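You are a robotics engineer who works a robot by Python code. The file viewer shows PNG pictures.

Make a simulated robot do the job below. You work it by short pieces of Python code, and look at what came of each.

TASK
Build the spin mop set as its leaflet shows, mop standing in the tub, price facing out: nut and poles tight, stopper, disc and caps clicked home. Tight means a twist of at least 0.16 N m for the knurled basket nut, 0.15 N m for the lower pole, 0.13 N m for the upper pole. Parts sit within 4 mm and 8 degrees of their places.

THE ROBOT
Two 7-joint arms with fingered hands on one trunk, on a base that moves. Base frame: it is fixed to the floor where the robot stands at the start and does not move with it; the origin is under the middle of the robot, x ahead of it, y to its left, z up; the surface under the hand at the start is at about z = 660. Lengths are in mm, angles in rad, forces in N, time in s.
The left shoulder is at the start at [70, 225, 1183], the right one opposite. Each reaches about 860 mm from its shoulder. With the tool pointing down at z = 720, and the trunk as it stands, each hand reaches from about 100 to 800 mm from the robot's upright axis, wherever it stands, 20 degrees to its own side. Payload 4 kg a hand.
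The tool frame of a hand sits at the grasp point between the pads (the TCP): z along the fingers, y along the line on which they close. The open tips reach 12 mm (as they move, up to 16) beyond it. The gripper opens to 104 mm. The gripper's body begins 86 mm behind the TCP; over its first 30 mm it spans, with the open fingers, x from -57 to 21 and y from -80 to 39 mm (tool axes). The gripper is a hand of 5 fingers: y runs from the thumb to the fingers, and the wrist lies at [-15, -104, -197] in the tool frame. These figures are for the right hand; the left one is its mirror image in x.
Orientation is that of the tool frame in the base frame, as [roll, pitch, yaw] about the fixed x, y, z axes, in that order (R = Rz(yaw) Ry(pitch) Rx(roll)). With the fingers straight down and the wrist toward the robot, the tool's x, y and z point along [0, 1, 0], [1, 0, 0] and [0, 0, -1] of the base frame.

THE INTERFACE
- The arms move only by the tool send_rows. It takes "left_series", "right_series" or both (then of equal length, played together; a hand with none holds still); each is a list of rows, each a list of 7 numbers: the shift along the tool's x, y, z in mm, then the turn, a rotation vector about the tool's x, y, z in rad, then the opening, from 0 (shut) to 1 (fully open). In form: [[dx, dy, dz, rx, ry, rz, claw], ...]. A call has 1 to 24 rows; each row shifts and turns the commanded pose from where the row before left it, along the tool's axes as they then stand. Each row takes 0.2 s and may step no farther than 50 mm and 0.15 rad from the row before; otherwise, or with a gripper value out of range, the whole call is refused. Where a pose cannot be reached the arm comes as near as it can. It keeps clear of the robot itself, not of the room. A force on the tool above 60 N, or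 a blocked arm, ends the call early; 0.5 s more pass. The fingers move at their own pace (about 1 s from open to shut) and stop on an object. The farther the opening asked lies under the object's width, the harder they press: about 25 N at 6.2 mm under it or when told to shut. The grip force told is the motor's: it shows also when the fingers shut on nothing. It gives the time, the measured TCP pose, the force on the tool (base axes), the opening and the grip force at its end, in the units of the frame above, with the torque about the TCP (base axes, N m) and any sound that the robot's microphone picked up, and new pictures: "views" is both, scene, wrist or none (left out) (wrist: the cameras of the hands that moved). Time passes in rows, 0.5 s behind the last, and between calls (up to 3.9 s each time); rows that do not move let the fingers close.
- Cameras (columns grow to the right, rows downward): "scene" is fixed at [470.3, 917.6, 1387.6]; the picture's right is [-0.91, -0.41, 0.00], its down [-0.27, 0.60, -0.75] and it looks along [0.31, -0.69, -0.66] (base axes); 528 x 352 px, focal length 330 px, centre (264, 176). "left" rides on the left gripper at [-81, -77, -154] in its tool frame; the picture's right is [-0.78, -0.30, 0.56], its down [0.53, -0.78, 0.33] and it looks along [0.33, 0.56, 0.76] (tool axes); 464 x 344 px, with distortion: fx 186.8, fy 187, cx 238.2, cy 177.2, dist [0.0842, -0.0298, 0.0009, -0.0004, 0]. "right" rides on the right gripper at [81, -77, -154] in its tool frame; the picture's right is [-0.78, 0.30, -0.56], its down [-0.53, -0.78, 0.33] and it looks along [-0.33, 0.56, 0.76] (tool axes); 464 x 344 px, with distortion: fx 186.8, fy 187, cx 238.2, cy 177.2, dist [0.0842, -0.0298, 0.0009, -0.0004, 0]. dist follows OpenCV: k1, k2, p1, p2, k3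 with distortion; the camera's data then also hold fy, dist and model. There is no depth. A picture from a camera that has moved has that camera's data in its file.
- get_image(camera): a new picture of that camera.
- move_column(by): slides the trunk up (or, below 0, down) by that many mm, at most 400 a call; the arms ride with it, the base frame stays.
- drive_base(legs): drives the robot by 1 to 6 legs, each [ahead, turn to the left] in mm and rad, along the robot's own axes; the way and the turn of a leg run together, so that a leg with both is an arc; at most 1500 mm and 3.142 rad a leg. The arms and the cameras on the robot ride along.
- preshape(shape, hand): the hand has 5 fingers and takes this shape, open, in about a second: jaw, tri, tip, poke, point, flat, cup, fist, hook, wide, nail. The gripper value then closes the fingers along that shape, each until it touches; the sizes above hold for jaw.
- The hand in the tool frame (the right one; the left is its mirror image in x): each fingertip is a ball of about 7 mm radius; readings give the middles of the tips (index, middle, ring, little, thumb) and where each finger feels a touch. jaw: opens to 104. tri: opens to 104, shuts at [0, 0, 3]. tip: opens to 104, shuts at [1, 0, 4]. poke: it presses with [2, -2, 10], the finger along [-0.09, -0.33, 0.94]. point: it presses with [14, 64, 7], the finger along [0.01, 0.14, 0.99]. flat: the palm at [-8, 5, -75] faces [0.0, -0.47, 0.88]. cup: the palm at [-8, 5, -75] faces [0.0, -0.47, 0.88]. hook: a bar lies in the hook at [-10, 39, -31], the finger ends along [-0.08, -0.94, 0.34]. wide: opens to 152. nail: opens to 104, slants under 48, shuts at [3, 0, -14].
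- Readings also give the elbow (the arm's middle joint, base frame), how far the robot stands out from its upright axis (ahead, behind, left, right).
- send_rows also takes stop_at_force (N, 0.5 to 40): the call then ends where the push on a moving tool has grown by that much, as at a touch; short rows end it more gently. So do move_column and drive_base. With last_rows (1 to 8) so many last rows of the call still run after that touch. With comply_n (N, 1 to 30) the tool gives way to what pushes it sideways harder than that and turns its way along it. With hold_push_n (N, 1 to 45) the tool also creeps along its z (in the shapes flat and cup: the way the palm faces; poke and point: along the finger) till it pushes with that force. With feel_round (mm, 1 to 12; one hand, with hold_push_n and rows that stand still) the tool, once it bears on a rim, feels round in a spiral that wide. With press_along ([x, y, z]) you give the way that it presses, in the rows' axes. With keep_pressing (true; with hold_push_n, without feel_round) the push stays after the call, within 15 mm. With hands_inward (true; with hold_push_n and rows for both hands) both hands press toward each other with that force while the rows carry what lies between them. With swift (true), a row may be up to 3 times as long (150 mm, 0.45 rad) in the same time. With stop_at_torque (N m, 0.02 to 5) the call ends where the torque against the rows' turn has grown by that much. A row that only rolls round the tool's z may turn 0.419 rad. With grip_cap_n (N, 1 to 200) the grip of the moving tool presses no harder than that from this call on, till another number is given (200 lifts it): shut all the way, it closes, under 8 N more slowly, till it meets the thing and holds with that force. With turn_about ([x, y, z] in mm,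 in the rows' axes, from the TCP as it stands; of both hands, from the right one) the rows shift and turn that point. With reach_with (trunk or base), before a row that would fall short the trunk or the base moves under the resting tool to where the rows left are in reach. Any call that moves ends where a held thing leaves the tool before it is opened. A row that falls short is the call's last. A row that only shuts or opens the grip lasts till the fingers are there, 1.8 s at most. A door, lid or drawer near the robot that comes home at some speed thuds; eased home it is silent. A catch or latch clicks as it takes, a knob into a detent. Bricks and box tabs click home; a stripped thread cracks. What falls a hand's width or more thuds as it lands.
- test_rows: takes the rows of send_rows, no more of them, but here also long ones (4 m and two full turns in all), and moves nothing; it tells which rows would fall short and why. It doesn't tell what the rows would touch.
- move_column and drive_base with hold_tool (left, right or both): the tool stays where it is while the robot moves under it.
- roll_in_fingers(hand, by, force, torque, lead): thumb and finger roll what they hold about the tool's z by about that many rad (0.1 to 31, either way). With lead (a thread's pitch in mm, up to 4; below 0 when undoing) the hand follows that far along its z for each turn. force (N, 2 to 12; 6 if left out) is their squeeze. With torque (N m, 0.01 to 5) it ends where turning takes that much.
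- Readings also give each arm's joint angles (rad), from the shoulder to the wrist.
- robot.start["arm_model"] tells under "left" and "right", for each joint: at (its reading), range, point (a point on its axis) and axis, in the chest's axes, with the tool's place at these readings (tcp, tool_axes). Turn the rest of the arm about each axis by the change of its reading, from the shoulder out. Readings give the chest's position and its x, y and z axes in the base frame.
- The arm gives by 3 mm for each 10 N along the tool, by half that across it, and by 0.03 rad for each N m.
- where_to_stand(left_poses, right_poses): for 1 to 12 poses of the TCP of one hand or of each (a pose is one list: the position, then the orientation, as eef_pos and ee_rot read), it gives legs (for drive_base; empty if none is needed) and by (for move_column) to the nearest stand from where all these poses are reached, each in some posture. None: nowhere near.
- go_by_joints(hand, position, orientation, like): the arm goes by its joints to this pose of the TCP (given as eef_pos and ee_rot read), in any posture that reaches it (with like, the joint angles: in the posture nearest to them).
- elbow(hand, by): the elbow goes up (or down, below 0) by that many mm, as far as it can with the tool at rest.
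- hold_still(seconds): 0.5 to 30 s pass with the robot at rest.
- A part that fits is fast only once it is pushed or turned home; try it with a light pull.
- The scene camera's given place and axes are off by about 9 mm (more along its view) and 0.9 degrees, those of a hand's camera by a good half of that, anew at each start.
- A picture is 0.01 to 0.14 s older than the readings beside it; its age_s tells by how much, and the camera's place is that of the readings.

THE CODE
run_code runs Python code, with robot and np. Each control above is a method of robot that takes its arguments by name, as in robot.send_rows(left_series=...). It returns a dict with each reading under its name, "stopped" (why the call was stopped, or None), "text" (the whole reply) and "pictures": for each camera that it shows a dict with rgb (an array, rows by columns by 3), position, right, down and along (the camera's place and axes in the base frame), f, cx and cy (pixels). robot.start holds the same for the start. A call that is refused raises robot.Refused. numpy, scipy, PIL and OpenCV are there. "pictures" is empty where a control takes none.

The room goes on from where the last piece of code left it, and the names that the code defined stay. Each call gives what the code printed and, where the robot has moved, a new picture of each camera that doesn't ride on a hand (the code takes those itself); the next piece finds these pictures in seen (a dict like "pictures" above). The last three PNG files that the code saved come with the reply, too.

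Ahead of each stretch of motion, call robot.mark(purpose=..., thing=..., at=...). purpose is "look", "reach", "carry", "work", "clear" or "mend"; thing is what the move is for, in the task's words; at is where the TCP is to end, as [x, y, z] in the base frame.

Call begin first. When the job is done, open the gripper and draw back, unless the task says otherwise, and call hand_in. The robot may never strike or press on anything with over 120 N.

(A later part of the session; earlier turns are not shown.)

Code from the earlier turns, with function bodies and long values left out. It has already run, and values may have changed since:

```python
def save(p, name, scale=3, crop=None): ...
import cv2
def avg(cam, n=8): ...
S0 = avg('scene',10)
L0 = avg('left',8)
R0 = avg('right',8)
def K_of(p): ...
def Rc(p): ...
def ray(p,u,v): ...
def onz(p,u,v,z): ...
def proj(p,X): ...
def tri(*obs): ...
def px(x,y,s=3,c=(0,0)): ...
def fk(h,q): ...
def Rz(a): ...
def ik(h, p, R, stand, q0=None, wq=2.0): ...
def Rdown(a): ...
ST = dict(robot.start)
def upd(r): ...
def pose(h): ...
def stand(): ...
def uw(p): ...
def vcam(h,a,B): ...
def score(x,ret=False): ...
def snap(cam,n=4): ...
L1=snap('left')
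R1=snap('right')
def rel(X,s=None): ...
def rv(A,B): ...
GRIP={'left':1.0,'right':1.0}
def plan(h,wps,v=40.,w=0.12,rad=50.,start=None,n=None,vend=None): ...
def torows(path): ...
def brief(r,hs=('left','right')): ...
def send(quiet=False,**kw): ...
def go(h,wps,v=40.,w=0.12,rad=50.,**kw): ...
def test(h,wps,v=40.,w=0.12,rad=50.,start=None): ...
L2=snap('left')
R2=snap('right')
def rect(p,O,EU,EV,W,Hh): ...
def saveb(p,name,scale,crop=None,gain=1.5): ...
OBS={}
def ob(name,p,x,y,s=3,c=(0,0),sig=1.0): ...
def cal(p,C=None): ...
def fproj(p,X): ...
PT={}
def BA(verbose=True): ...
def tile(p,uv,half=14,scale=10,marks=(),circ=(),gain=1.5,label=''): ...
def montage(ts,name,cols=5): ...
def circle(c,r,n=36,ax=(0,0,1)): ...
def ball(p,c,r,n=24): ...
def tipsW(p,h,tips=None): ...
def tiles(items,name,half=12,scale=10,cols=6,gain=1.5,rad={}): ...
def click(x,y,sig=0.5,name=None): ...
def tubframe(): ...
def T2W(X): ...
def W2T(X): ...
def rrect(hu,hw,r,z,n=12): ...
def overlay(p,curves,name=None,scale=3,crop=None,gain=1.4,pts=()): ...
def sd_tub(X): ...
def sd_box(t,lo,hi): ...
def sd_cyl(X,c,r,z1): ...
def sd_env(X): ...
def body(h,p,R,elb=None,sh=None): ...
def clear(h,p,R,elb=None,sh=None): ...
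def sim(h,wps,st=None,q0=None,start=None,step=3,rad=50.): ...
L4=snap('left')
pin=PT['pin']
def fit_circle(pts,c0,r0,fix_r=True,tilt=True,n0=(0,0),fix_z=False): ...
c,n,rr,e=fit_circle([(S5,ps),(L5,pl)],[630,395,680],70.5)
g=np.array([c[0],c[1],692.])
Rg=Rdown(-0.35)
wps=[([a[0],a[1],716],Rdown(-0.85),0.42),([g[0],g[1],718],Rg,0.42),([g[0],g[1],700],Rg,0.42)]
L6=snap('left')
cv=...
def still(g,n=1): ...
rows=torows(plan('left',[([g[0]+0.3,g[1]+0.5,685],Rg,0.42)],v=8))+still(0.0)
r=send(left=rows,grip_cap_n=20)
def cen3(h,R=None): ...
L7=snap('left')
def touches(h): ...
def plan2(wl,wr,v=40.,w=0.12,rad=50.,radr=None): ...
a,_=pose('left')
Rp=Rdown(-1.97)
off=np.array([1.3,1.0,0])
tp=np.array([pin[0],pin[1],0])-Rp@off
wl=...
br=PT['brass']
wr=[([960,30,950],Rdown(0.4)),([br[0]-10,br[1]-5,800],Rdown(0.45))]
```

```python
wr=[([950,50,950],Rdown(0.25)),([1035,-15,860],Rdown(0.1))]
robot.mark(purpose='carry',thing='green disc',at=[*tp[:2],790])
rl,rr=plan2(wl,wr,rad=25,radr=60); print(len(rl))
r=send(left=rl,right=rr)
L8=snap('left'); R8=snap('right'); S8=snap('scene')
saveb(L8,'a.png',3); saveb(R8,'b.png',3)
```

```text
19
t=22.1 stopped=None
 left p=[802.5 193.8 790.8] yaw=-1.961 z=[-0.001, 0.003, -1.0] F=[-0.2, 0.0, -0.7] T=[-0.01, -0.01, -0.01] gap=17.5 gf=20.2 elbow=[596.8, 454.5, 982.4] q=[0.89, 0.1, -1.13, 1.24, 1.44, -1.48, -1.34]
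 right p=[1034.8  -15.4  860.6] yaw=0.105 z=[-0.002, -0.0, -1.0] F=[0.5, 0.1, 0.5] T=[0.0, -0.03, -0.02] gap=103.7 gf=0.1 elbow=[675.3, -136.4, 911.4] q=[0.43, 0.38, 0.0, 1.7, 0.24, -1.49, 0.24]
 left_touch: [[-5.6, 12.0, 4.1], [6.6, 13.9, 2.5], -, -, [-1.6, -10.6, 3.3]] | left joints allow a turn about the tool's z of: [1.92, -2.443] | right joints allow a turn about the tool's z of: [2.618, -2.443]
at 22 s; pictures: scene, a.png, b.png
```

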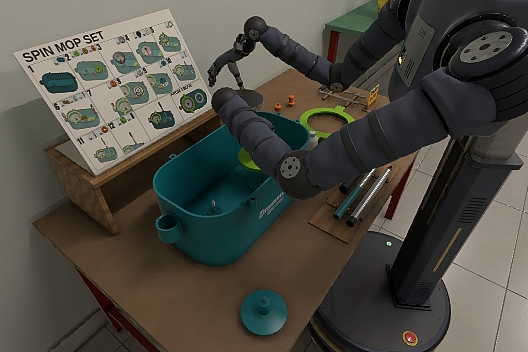

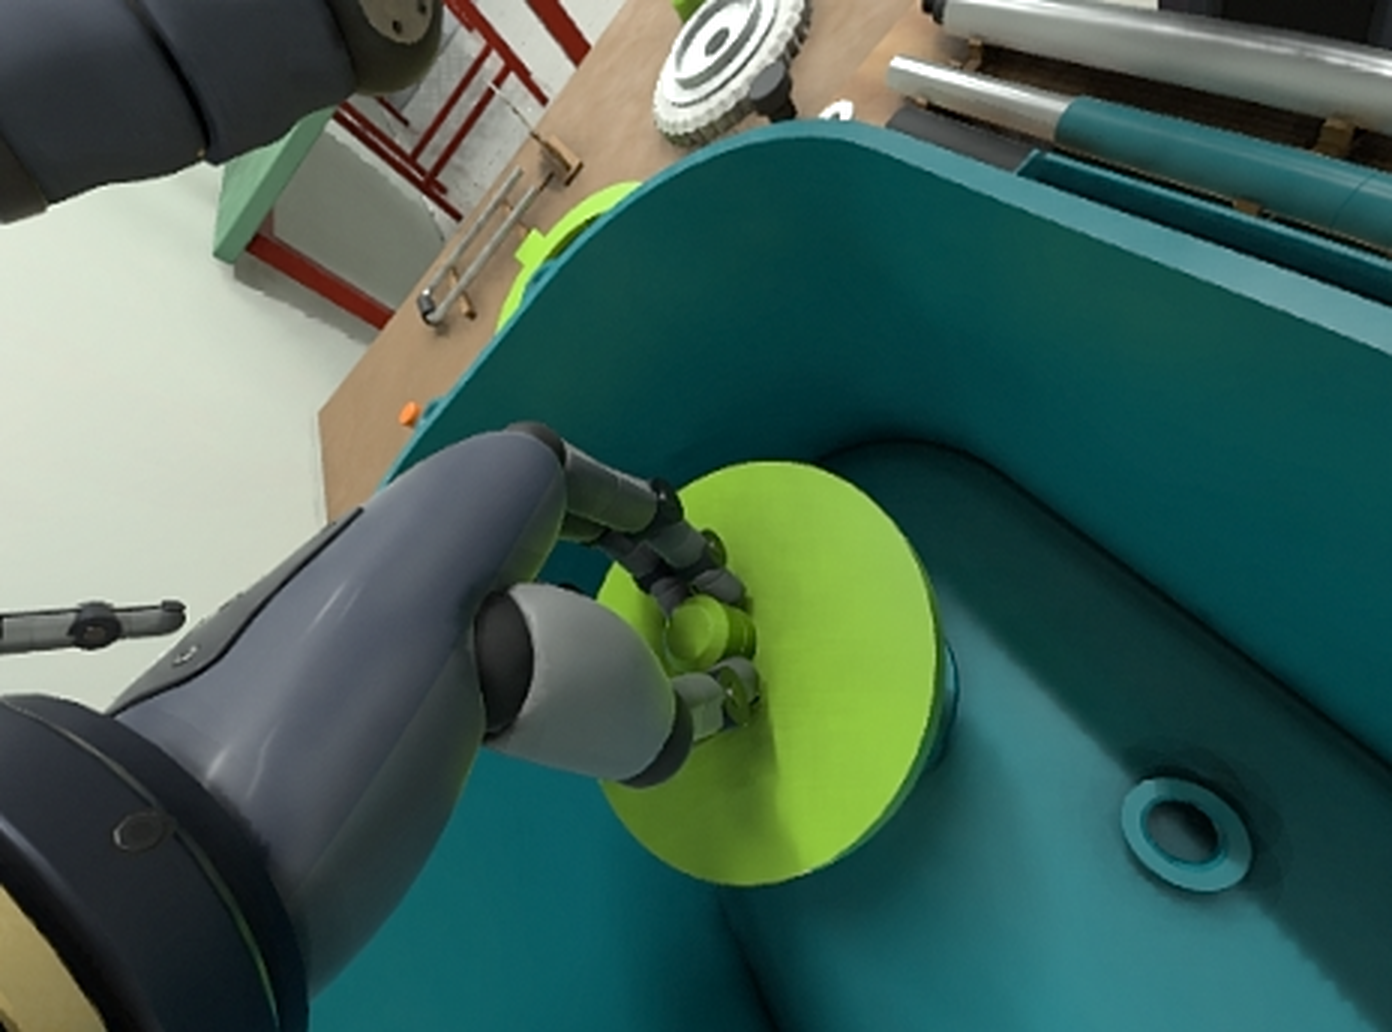

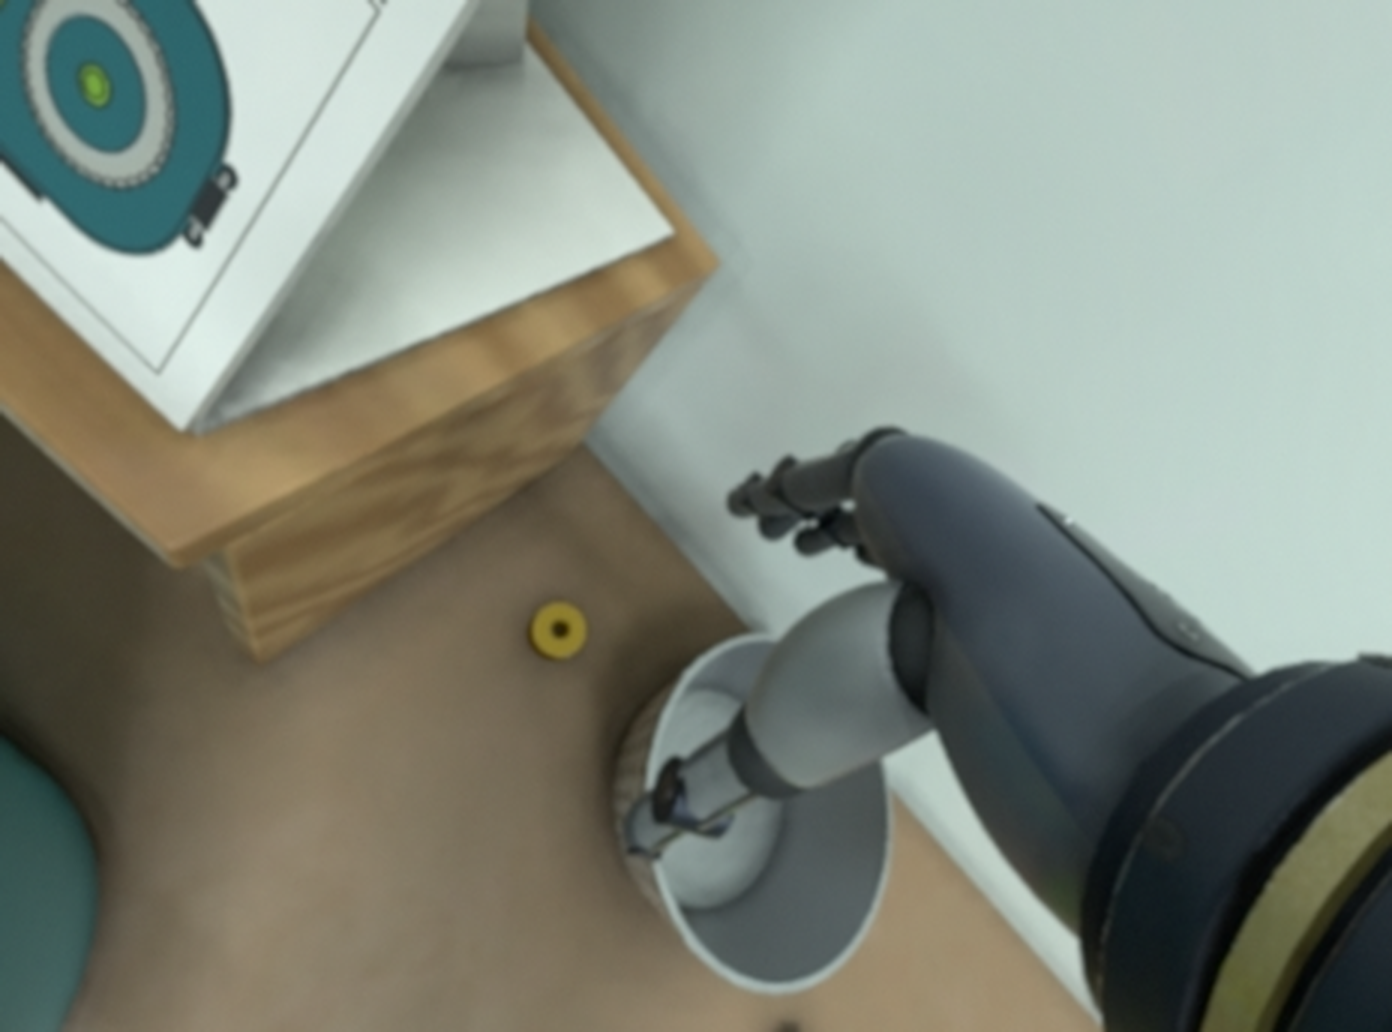

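```python
ob('drain',L8,1185,832); ob('brass',R8,560,630); ob('leafBR',R8,187,430)
BA(False)
tiles([('drain',L8),('brass',R8),('brass',R0),('brass',R1),('leafBR',R8),('leafBR',L4)],'a.png',26,9,3,1.5,rad={'drain':[10,16]})
def edgefit(views,c0,r0,n0=(0,0),fix_r=True,tilt=True,fix_z=False,win=2.5,it=3,feat=None,thr=6,n=90,sign=None,angs=None):
    """fit a 3D circle to the strongest colour edges near its projection"""
    c=np.array(c0,float); nn=np.array([*n0,1.]); nn/=np.linalg.norm(nn); r=r0
    for _ in range(it):
        pts=[]
        for p in views:
            q=cal(p); C=circle(c,r,n,nn); uv=fproj(q,C); t=np.roll(uv,-1,0)-np.roll(uv,1,0); nr=np.c_[t[:,1],-t[:,0]]; nr/=np.linalg.norm(nr,axis=1)[:,None]
            if ((uv-uv.mean(0))*nr).sum()<0: nr=-nr
            s=np.arange(-win-1,win+1.01,0.25); XY=(uv[:,None,:]+s[None,:,None]*nr[:,None,:]).astype(np.float32)
            I=cv2.remap(np.asarray(p['rgb'],np.float32),XY[...,0],XY[...,1],cv2.INTER_CUBIC)
            if feat is None: gr=np.linalg.norm(I[:,8:]-I[:,:-8],axis=2)
            else: F=feat(I); gr=F[:,:-8]-F[:,8:]
            ss=s[4:-4]; k=gr.argmax(1); ok=(gr.max(1)>thr)&(k>0)&(k<len(ss)-1)&(uv.min(1)>3)&(uv[:,0]<p['rgb'].shape[1]-4)&(uv[:,1]<p['rgb'].shape[0]-4)
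            if 'mask' in p: ii=np.clip(uv.round().astype(int),0,[p['rgb'].shape[1]-1,p['rgb'].shape[0]-1]); ok&=p['mask'][ii[:,1],ii[:,0]]==0
            pts.append((p,(uv+ss[k][:,None]*nr)[ok]))
        for rep in range(2):
            c,nn,r,e=fit_circle(pts,c,r,fix_r,tilt,nn[:2]/nn[2],fix_z)
            P2=[]
            for p,m in pts:
                uv=fproj(cal(p),circle(c,r,720,nn)); d=np.linalg.norm(m[:,None]-uv[None],axis=2).min(1) if len(m) else np.zeros(0)
                P2.append((p,m[d<max(0.6,2*np.median(d))] if len(m) else m))
            pts=P2
    return c,nn,r,e,[len(m) for p,m in pts]
a,B=pose('left')
c,nn,rr_,e,k=edgefit([L8],a+B@[1.3,1.0,11.7],70.3,feat=lambda I:I[...,1]+I[...,0],thr=25)
print(B.T@(c-a),B.T@nn,e,k); print(c,nn)
overlay(L8,[circle(c,70.3,60,nn),circle([*PT['pin'][:2],673],50,60)],'b.png',9,(180,140,340,310))
```

```text
scene [ 2.32 -2.4   3.26 -1.39  0.32  8.8 ] +- [3.02 3.95 2.48 4.26 3.36 2.97]
left [ -0.43  -1.03   0.63   4.58  -8.81 -14.71] +- [0.8  1.09 1.06 2.57 2.22 1.84]
right [ 0.01 -1.47 -9.49  1.67  0.46 -5.34] +- [1.12 0.91 1.39 2.25 3.26 1.52]
known [(1, [-0.7, -1.7]), (1, [0.0, -2.0]), (1, [-0.3, -1.9]), (2, [-0.1, 0.4]), (2, [-0.7, -0.2]), (2, [-0.2, 0.4])]
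[ 0.89  2.25 11.21] [-0.  0. -1.] 0.5301673114812442 [67]
[802.46 191.42 779.58] [-0. -0.  1.]
at 22 s; pictures: a.png, b.png
```

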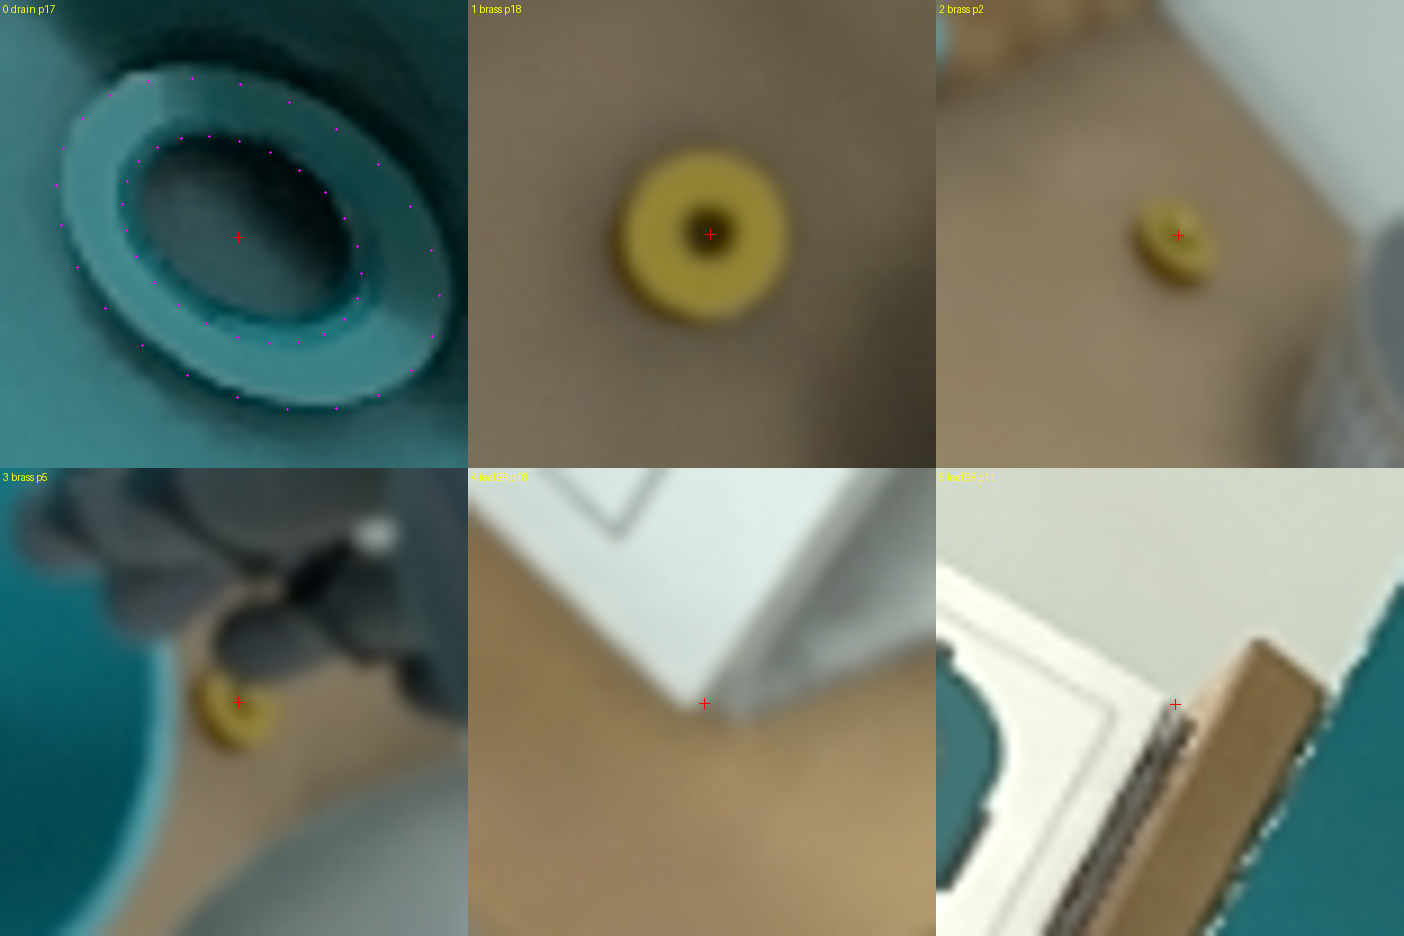

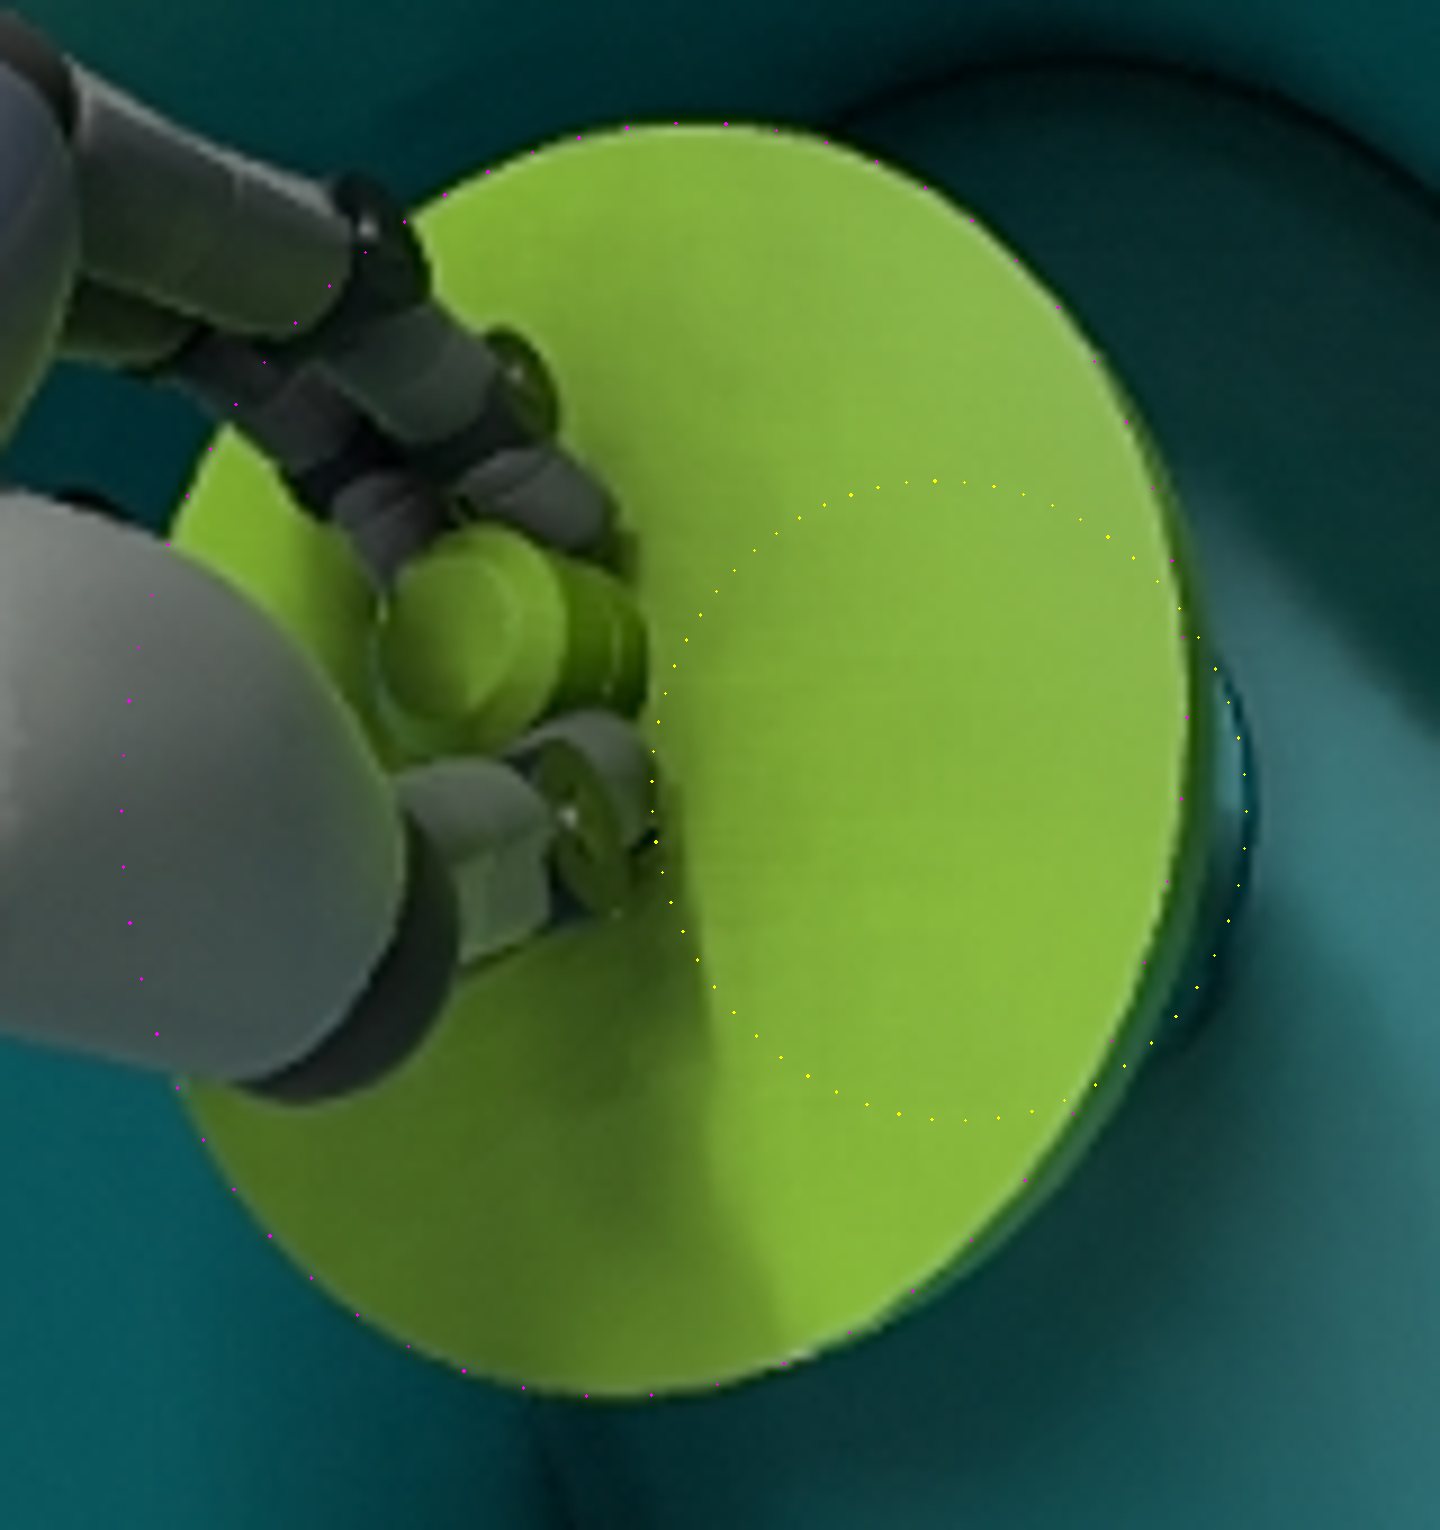

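```python
click(254,236,0.6); click(706,234); click(1175,236); click(237,708); click(688,712,0.7)
BA(['pin','drain','brass','shaft']); pin=PT['pin']; TC,TA=tubframe()
off=np.array([0.9,2.0,0]); tp=np.array([pin[0],pin[1],0])-Rp@off
robot.mark(purpose='carry',thing='green disc',at=[*tp[:2],696])
r=go('left',[([*tp[:2],718],Rp)],v=25); print(tp)
def down(h,xy,z,R,step=3.,f=4.,**kw):
    a,B=pose(h); tgt=np.array([xy[0],xy[1],z],float); n=max(2,int(np.ceil(abs(z-a[2])/step)))
    path=[(a,B,GRIP[h])]+[(np.r_[a[:2]+(tgt[:2]-a[:2])*min(1,(i+1)/1),a[2]+(z-a[2])*(i+1)/n],R,GRIP[h]) for i in range(n)]
    return send(**{h:torows(path)},stop_at_force=f,**kw)
r=down('left',tp,690,Rp,step=3.5,f=4)
```

```text
scene [ 2.1  -2.26  3.29 -1.36  0.05  8.68] +- [3.01 3.9  2.49 4.21 3.33 2.97]
left [ -0.52  -0.75   0.81   4.21  -8.58 -14.9 ] +- [0.79 1.04 0.96 2.48 2.23 1.73]
right [ 0.   -1.61 -9.62  1.81  1.21 -5.66] +- [1.07 0.89 1.32 2.13 2.98 1.48]
shaft [844.3 408.6 761.3] +- [0.8 0.6 1.6] {0: 0.3, 1: 0.2, 4: 0.6, 5: 0.1, 7: 0.5, 8: 0.1}
pin [800.1 192.8 688.9] +- [0.9 0.8 1.9] {0: 0.2, 4: 0.1, 5: 0.1, 8: 0.1}
brass [1075.7   -1.4  670. ] +- [1.8 1.1 3.2] {2: 0.2, 5: 0.6, 18: 0.1}
drain [761.2 312.8 677.4] +- [0.6 0.5 2.1] {5: 0.1, 7: 0.4, 8: 0.3, 17: 0.7}
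known [(1, [-0.6, -1.9]), (1, [0.1, -2.1]), (1, [-0.3, -2.1]), (2, [0.1, 0.5]), (2, [-0.6, -0.1]), (2, [-0.1, 0.4])]
t=23.6 stopped=None
 left p=[799.1 196.2 717.3] yaw=-1.971 z=[-0.004, 0.004, -1.0] F=[-0.8, 0.2, -0.6] T=[-0.02, -0.02, -0.01] gap=17.5 gf=19.9 elbow=[585.1, 437.0, 965.4] q=[0.82, 0.05, -1.16, 1.06, 1.4, -1.39, -1.5]
 left_touch: [[-5.6, 12.5, 4.3], [7.2, 13.9, 2.8], -, -, [0.0, -10.3, 2.7]] | left joints allow a turn about the tool's z of: [0.873, -2.443]
[800.   195.04   0.  ]
t=25.8 stopped=stopped in row 8 (left hand): the force on the tool changed by as much as was asked; the commanded pose now lies on the row's line, as far along as the tool got
 left p=[800.4 194.5 696.8] yaw=-1.972 z=[0.003, -0.004, -1.0] F=[-0.4, -0.2, 0.6] T=[0.01, -0.01, 0.03] gap=17.6 gf=19.9 elbow=[585.8, 427.9, 959.2] q=[0.8, 0.03, -1.16, 0.98, 1.4, -1.36, -1.57]
 left_touch: [[-5.6, 12.4, 3.1], [7.2, 13.6, 2.2], -, -, [-1.3, -10.9, 2.8]] | left joints allow a turn about the tool's z of: [0.698, -2.269] | stopped in row 8 (left hand): the force on the tool changed by as much as was asked; the commanded pose now lies on the row's line, as far along as the tool got
at 26 s; pictures: scene
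```

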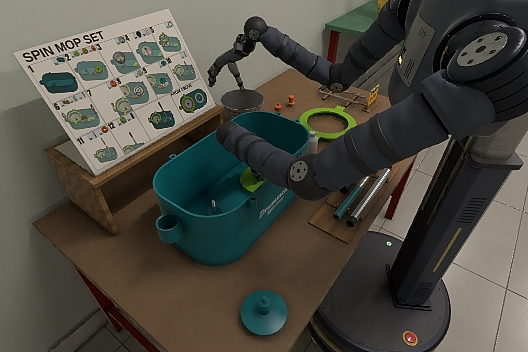

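```python
robot.mark(purpose='work',thing='green disc',at=[*tp[:2],694])
r=send(left=still(0.0,4),hold_push_n=12)
L9=snap('left'); a,B=pose('left')
c,nn,rr_,e,k=edgefit([L9],a+B@[0.9,2.0,11.2],70.3,feat=lambda I:I[...,1]+I[...,0],thr=25)
print(B.T@(c-a),np.round(nn,3).tolist(),e,k,c,pin)
overlay(L9,[circle(c,70.3,60,nn),circle(PT['drain'],16)],'b.png',3)
```

```text
t=26.8 stopped=None
 left p=[801.2 194.1 696.3] yaw=-1.972 z=[0.008, -0.002, -1.0] F=[-0.8, 2.2, 13.1] T=[0.14, -0.01, 0.02] gap=17.2 gf=19.9 elbow=[587.9, 426.0, 956.8] q=[0.8, 0.02, -1.16, 0.97, 1.39, -1.36, -1.58]
 left_touch: [[-6.4, 10.7, 3.6], [7.3, 14.9, 2.7], -, -, [-2.4, -13.6, 5.9]] | left joints allow a turn about the tool's z of: [0.698, -2.269]
[ 1.52  3.13 14.27] [0.001, 0.007, 1.0] 0.2858887315923205 [66] [801.5  190.6  682.04] [800.05 192.84 688.94]
at 27 s; pictures: scene, b.png
```

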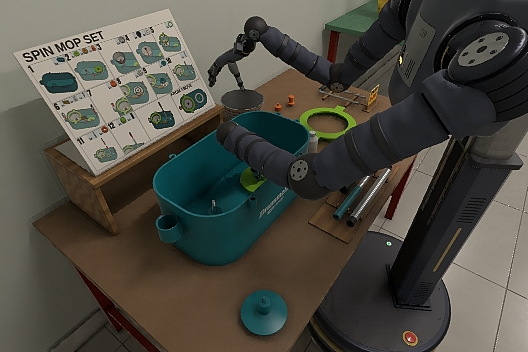

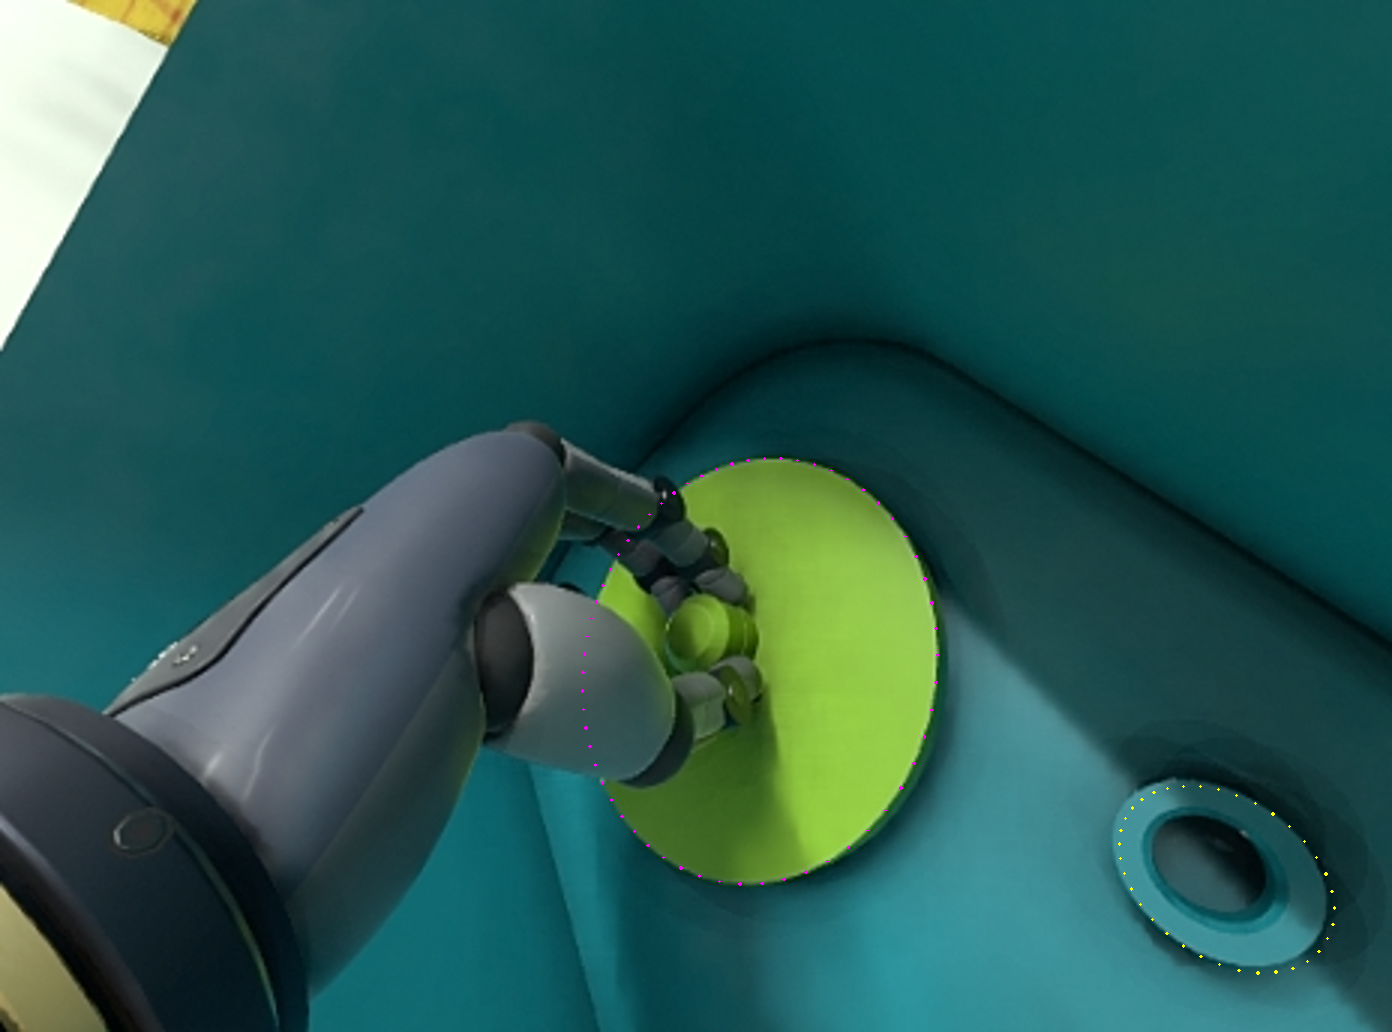

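```python
def sharp(p,gain=2.5):
    return p
ts=[]
for p in (S0,L1,R1,R2):
    q=cal(p); uv=fproj(q,[*pin[:2],673])[0]
    t,o=tile(p,uv,40,9,[],[fproj(q,circle([*pin[:2],673],50,40)),fproj(q,circle([*pin[:2],673],5,12))],2.2); ts.append(t)
montage(ts,'a.png',2)
print(edgefit([S0,L1,R1,R2],[*pin[:2],673],50,fix_r=False,tilt=False,thr=3,win=2))
print(edgefit([L9,L8,L2,R2,R1],PT['drain'],16,fix_r=False,tilt=False,thr=5,win=2.5))
print(edgefit([S0,L1,L4,L2,L0],[*PT['gknob'][:2],671],70.5,fix_r=False,tilt=False,thr=25,feat=lambda I:I[...,1]+I[...,0]))
```

```text
(array([799.7 , 191.45, 671.39]), array([0., 0., 1.]), np.float64(49.36415354831227), np.float64(1.0226091790805423), [45, 33, 88, 90])
(array([761.09, 311.81, 676.98]), array([0., 0., 1.]), np.float64(16.09993839479784), np.float64(1.0083966765881816), [84, 78, 51, 66, 50])
(array([585.75, 418.08, 672.61]), array([0., 0., 1.]), np.float64(70.17233650974683), np.float64(0.520014891616604), [89, 90, 70, 42, 56])
at 27 s; pictures: a.png
```

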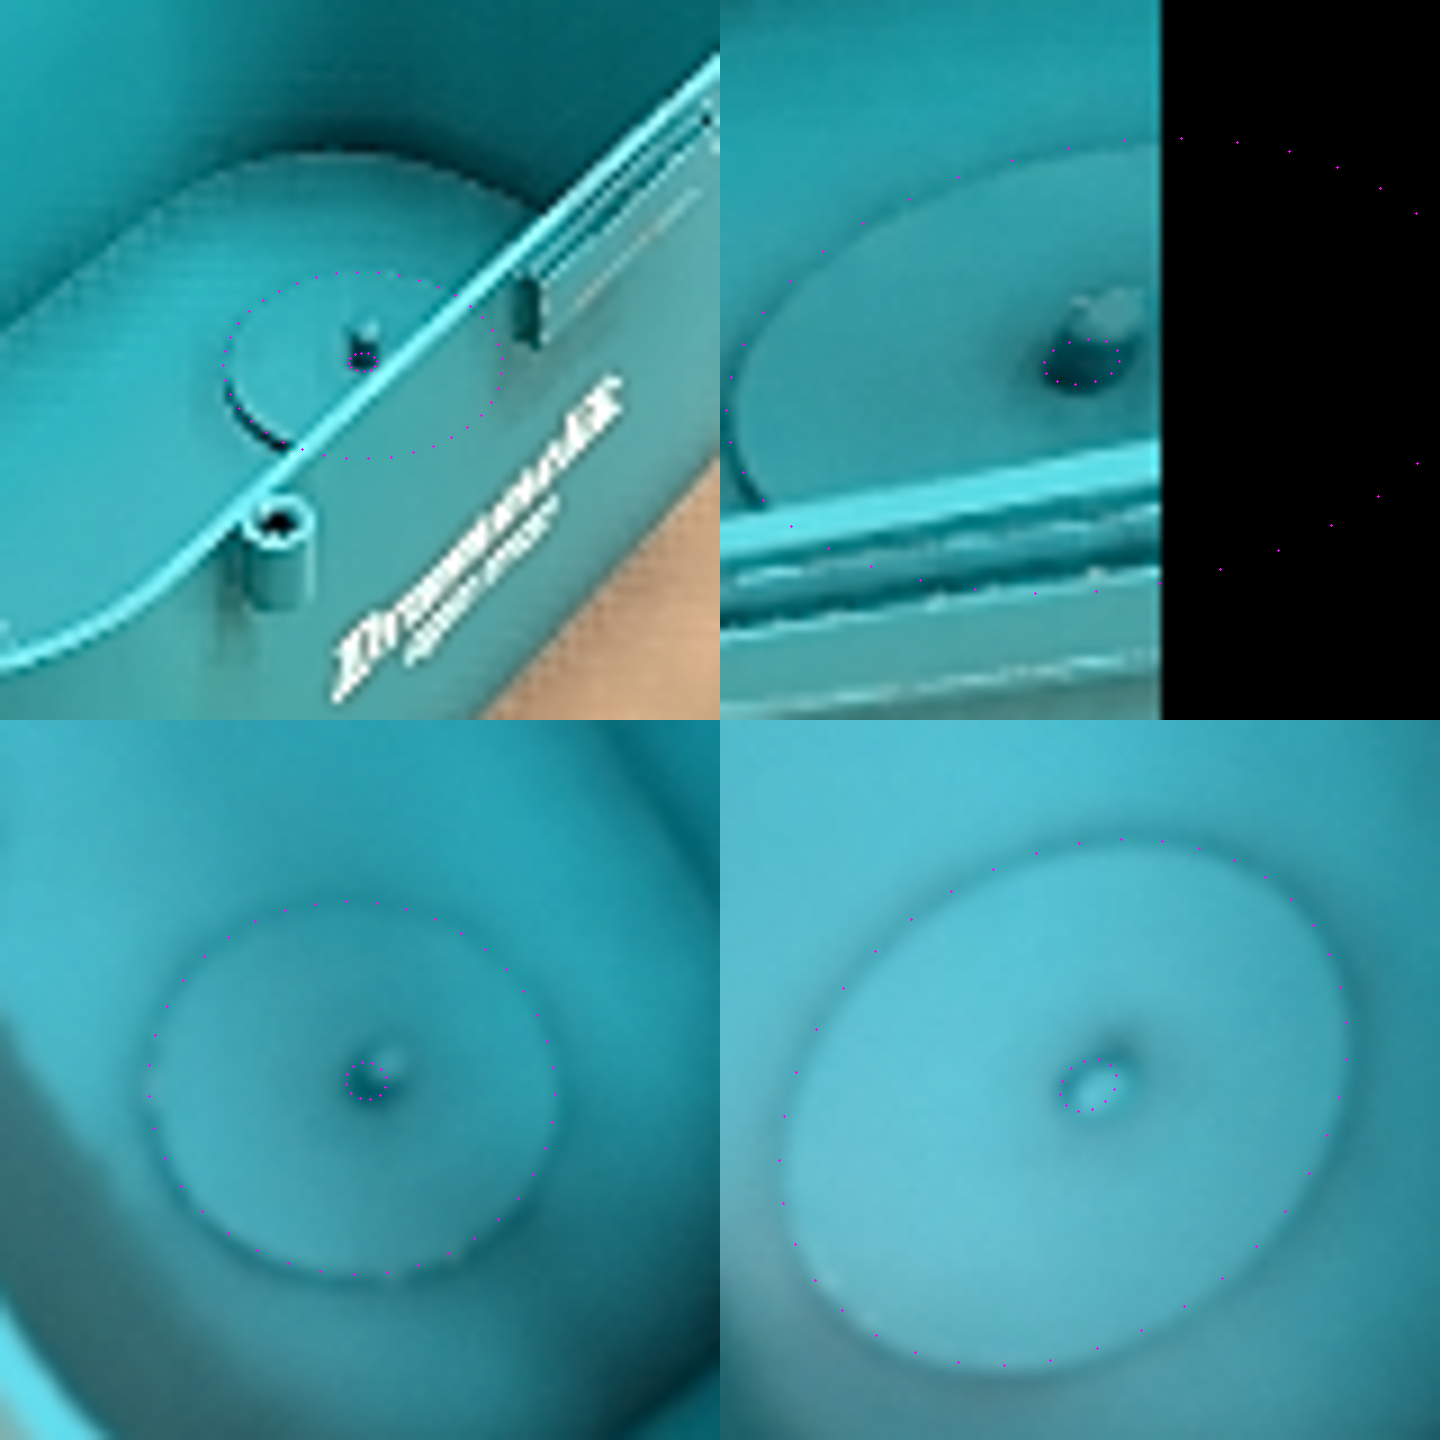

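```python
r=send(left=still(0.0,3),hold_push_n=26)
L10=snap('left'); a,B=pose('left')
c,nn,rr_,e,k=edgefit([L10],a+B@[0.9,2.0,11.2],70.2,feat=lambda I:I[...,1]+I[...,0],thr=25)
print(B.T@(c-a),np.round(nn,3).tolist(),e,k,c,pin)
```

```text
t=27.6 stopped=None
 left p=[802.8 192.6 695.4] yaw=-1.972 z=[0.009, -0.002, -1.0] F=[-2.2, 3.5, 24.7] T=[0.29, -0.01, 0.01] gap=17.4 gf=20.3 elbow=[586.5, 420.8, 956.1] q=[0.8, 0.01, -1.16, 0.96, 1.39, -1.36, -1.58]
 left_touch: [[-6.3, 12.4, 5.3], [7.0, 13.7, 2.9], -, -, [-3.0, -13.4, 5.7]] | left joints allow a turn about the tool's z of: [0.524, -2.269]
[ 0.4   1.01 11.7 ] [0.0, 0.006, 1.0] 0.524139634102687 [66] [802.88 191.49 683.7 ] [800.05 192.84 688.94]
at 28 s; pictures: scene
```

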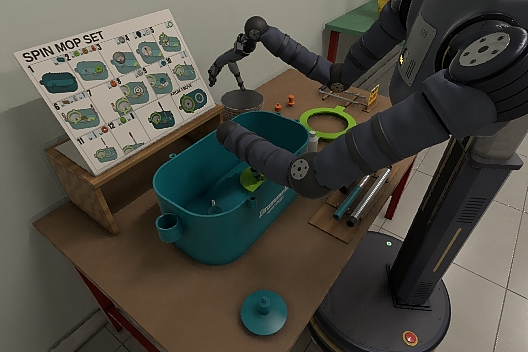

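```python
yel=lambda I:I[...,0]+I[...,1]-2*I[...,2]
print('brass',edgefit([R8,R0],PT['brass'],16,fix_r=False,tilt=False,thr=8,feat=yel))
ps=np.array([px(x,y,7,(210,50)) for x,y in [(78,345),(130,288),(230,272),(330,293),(376,345),(340,395),(230,416),(120,395)]])
pr=np.array([px(x,y) for x,y in [(760,634),(690,668),(652,745),(660,880),(700,955),(778,992),(850,950),(888,850),(886,780)]])
pr2=np.array([px(x,y) for x,y in [(843,790),(865,875),(928,925),(975,870)]])
pr0=np.array([px(x,y) for x,y in [(735,208),(708,240),(735,300),(795,335),(822,305),(790,240)]])
bc,_,brr,e=fit_circle([(S0,ps),(R8,pr),(R2,pr2),(R0,pr0)],[1033,-126,760],75,False,False); print('basket rim',bc,brr,e,W2T(bc))
print('hole', [onz(cal(R2),*px(855,802),z) for z in (665,670,680,690)])
for n,xy,z in [('standcorner top',(175,553),862),('stand foot',(262,660),660),('back',(720,262),862),('back foot',(585,440),660)]: print(n,W2T(onz(cal(R8),*px(*xy),z)))
cv=[circle(bc,brr,60),circle([*bc[:2],660],57,60),circle([*bc[:2],665],55,60),circle(PT['brass'],16),circle([*bc[:2],668],18)]
overlay(R8,cv,'a.png',8,(160,180,320,344)); overlay(R0,cv,'b.png',12,(200,50,290,135)); overlay(R2,cv,'c.png',12,(250,230,340,320))
```

```text
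brass (array([1076.17,   -1.53,  669.71]), array([0., 0., 1.]), np.float64(17.224252368529793), np.float64(0.543908896549663), [90, 83])
basket rim [1045.08 -145.29  746.75] 86.90215818128023 1.2686252147170203 [ 307.94 -392.18  746.75]
hole [array([1051.04, -155.41,  665.  ]), array([1047.89, -151.28,  670.  ]), array([1041.6 , -143.02,  680.  ]), array([1035.31, -134.76,  690.  ])]
standcorner top [ 186.3  -157.15  862.  ]
stand foot [ 199.27 -153.63  660.  ]
back [ 411.48 -158.02  862.  ]
back foot [ 431.71 -156.96  660.  ]
at 28 s; pictures: a.png, b.png, c.png
```

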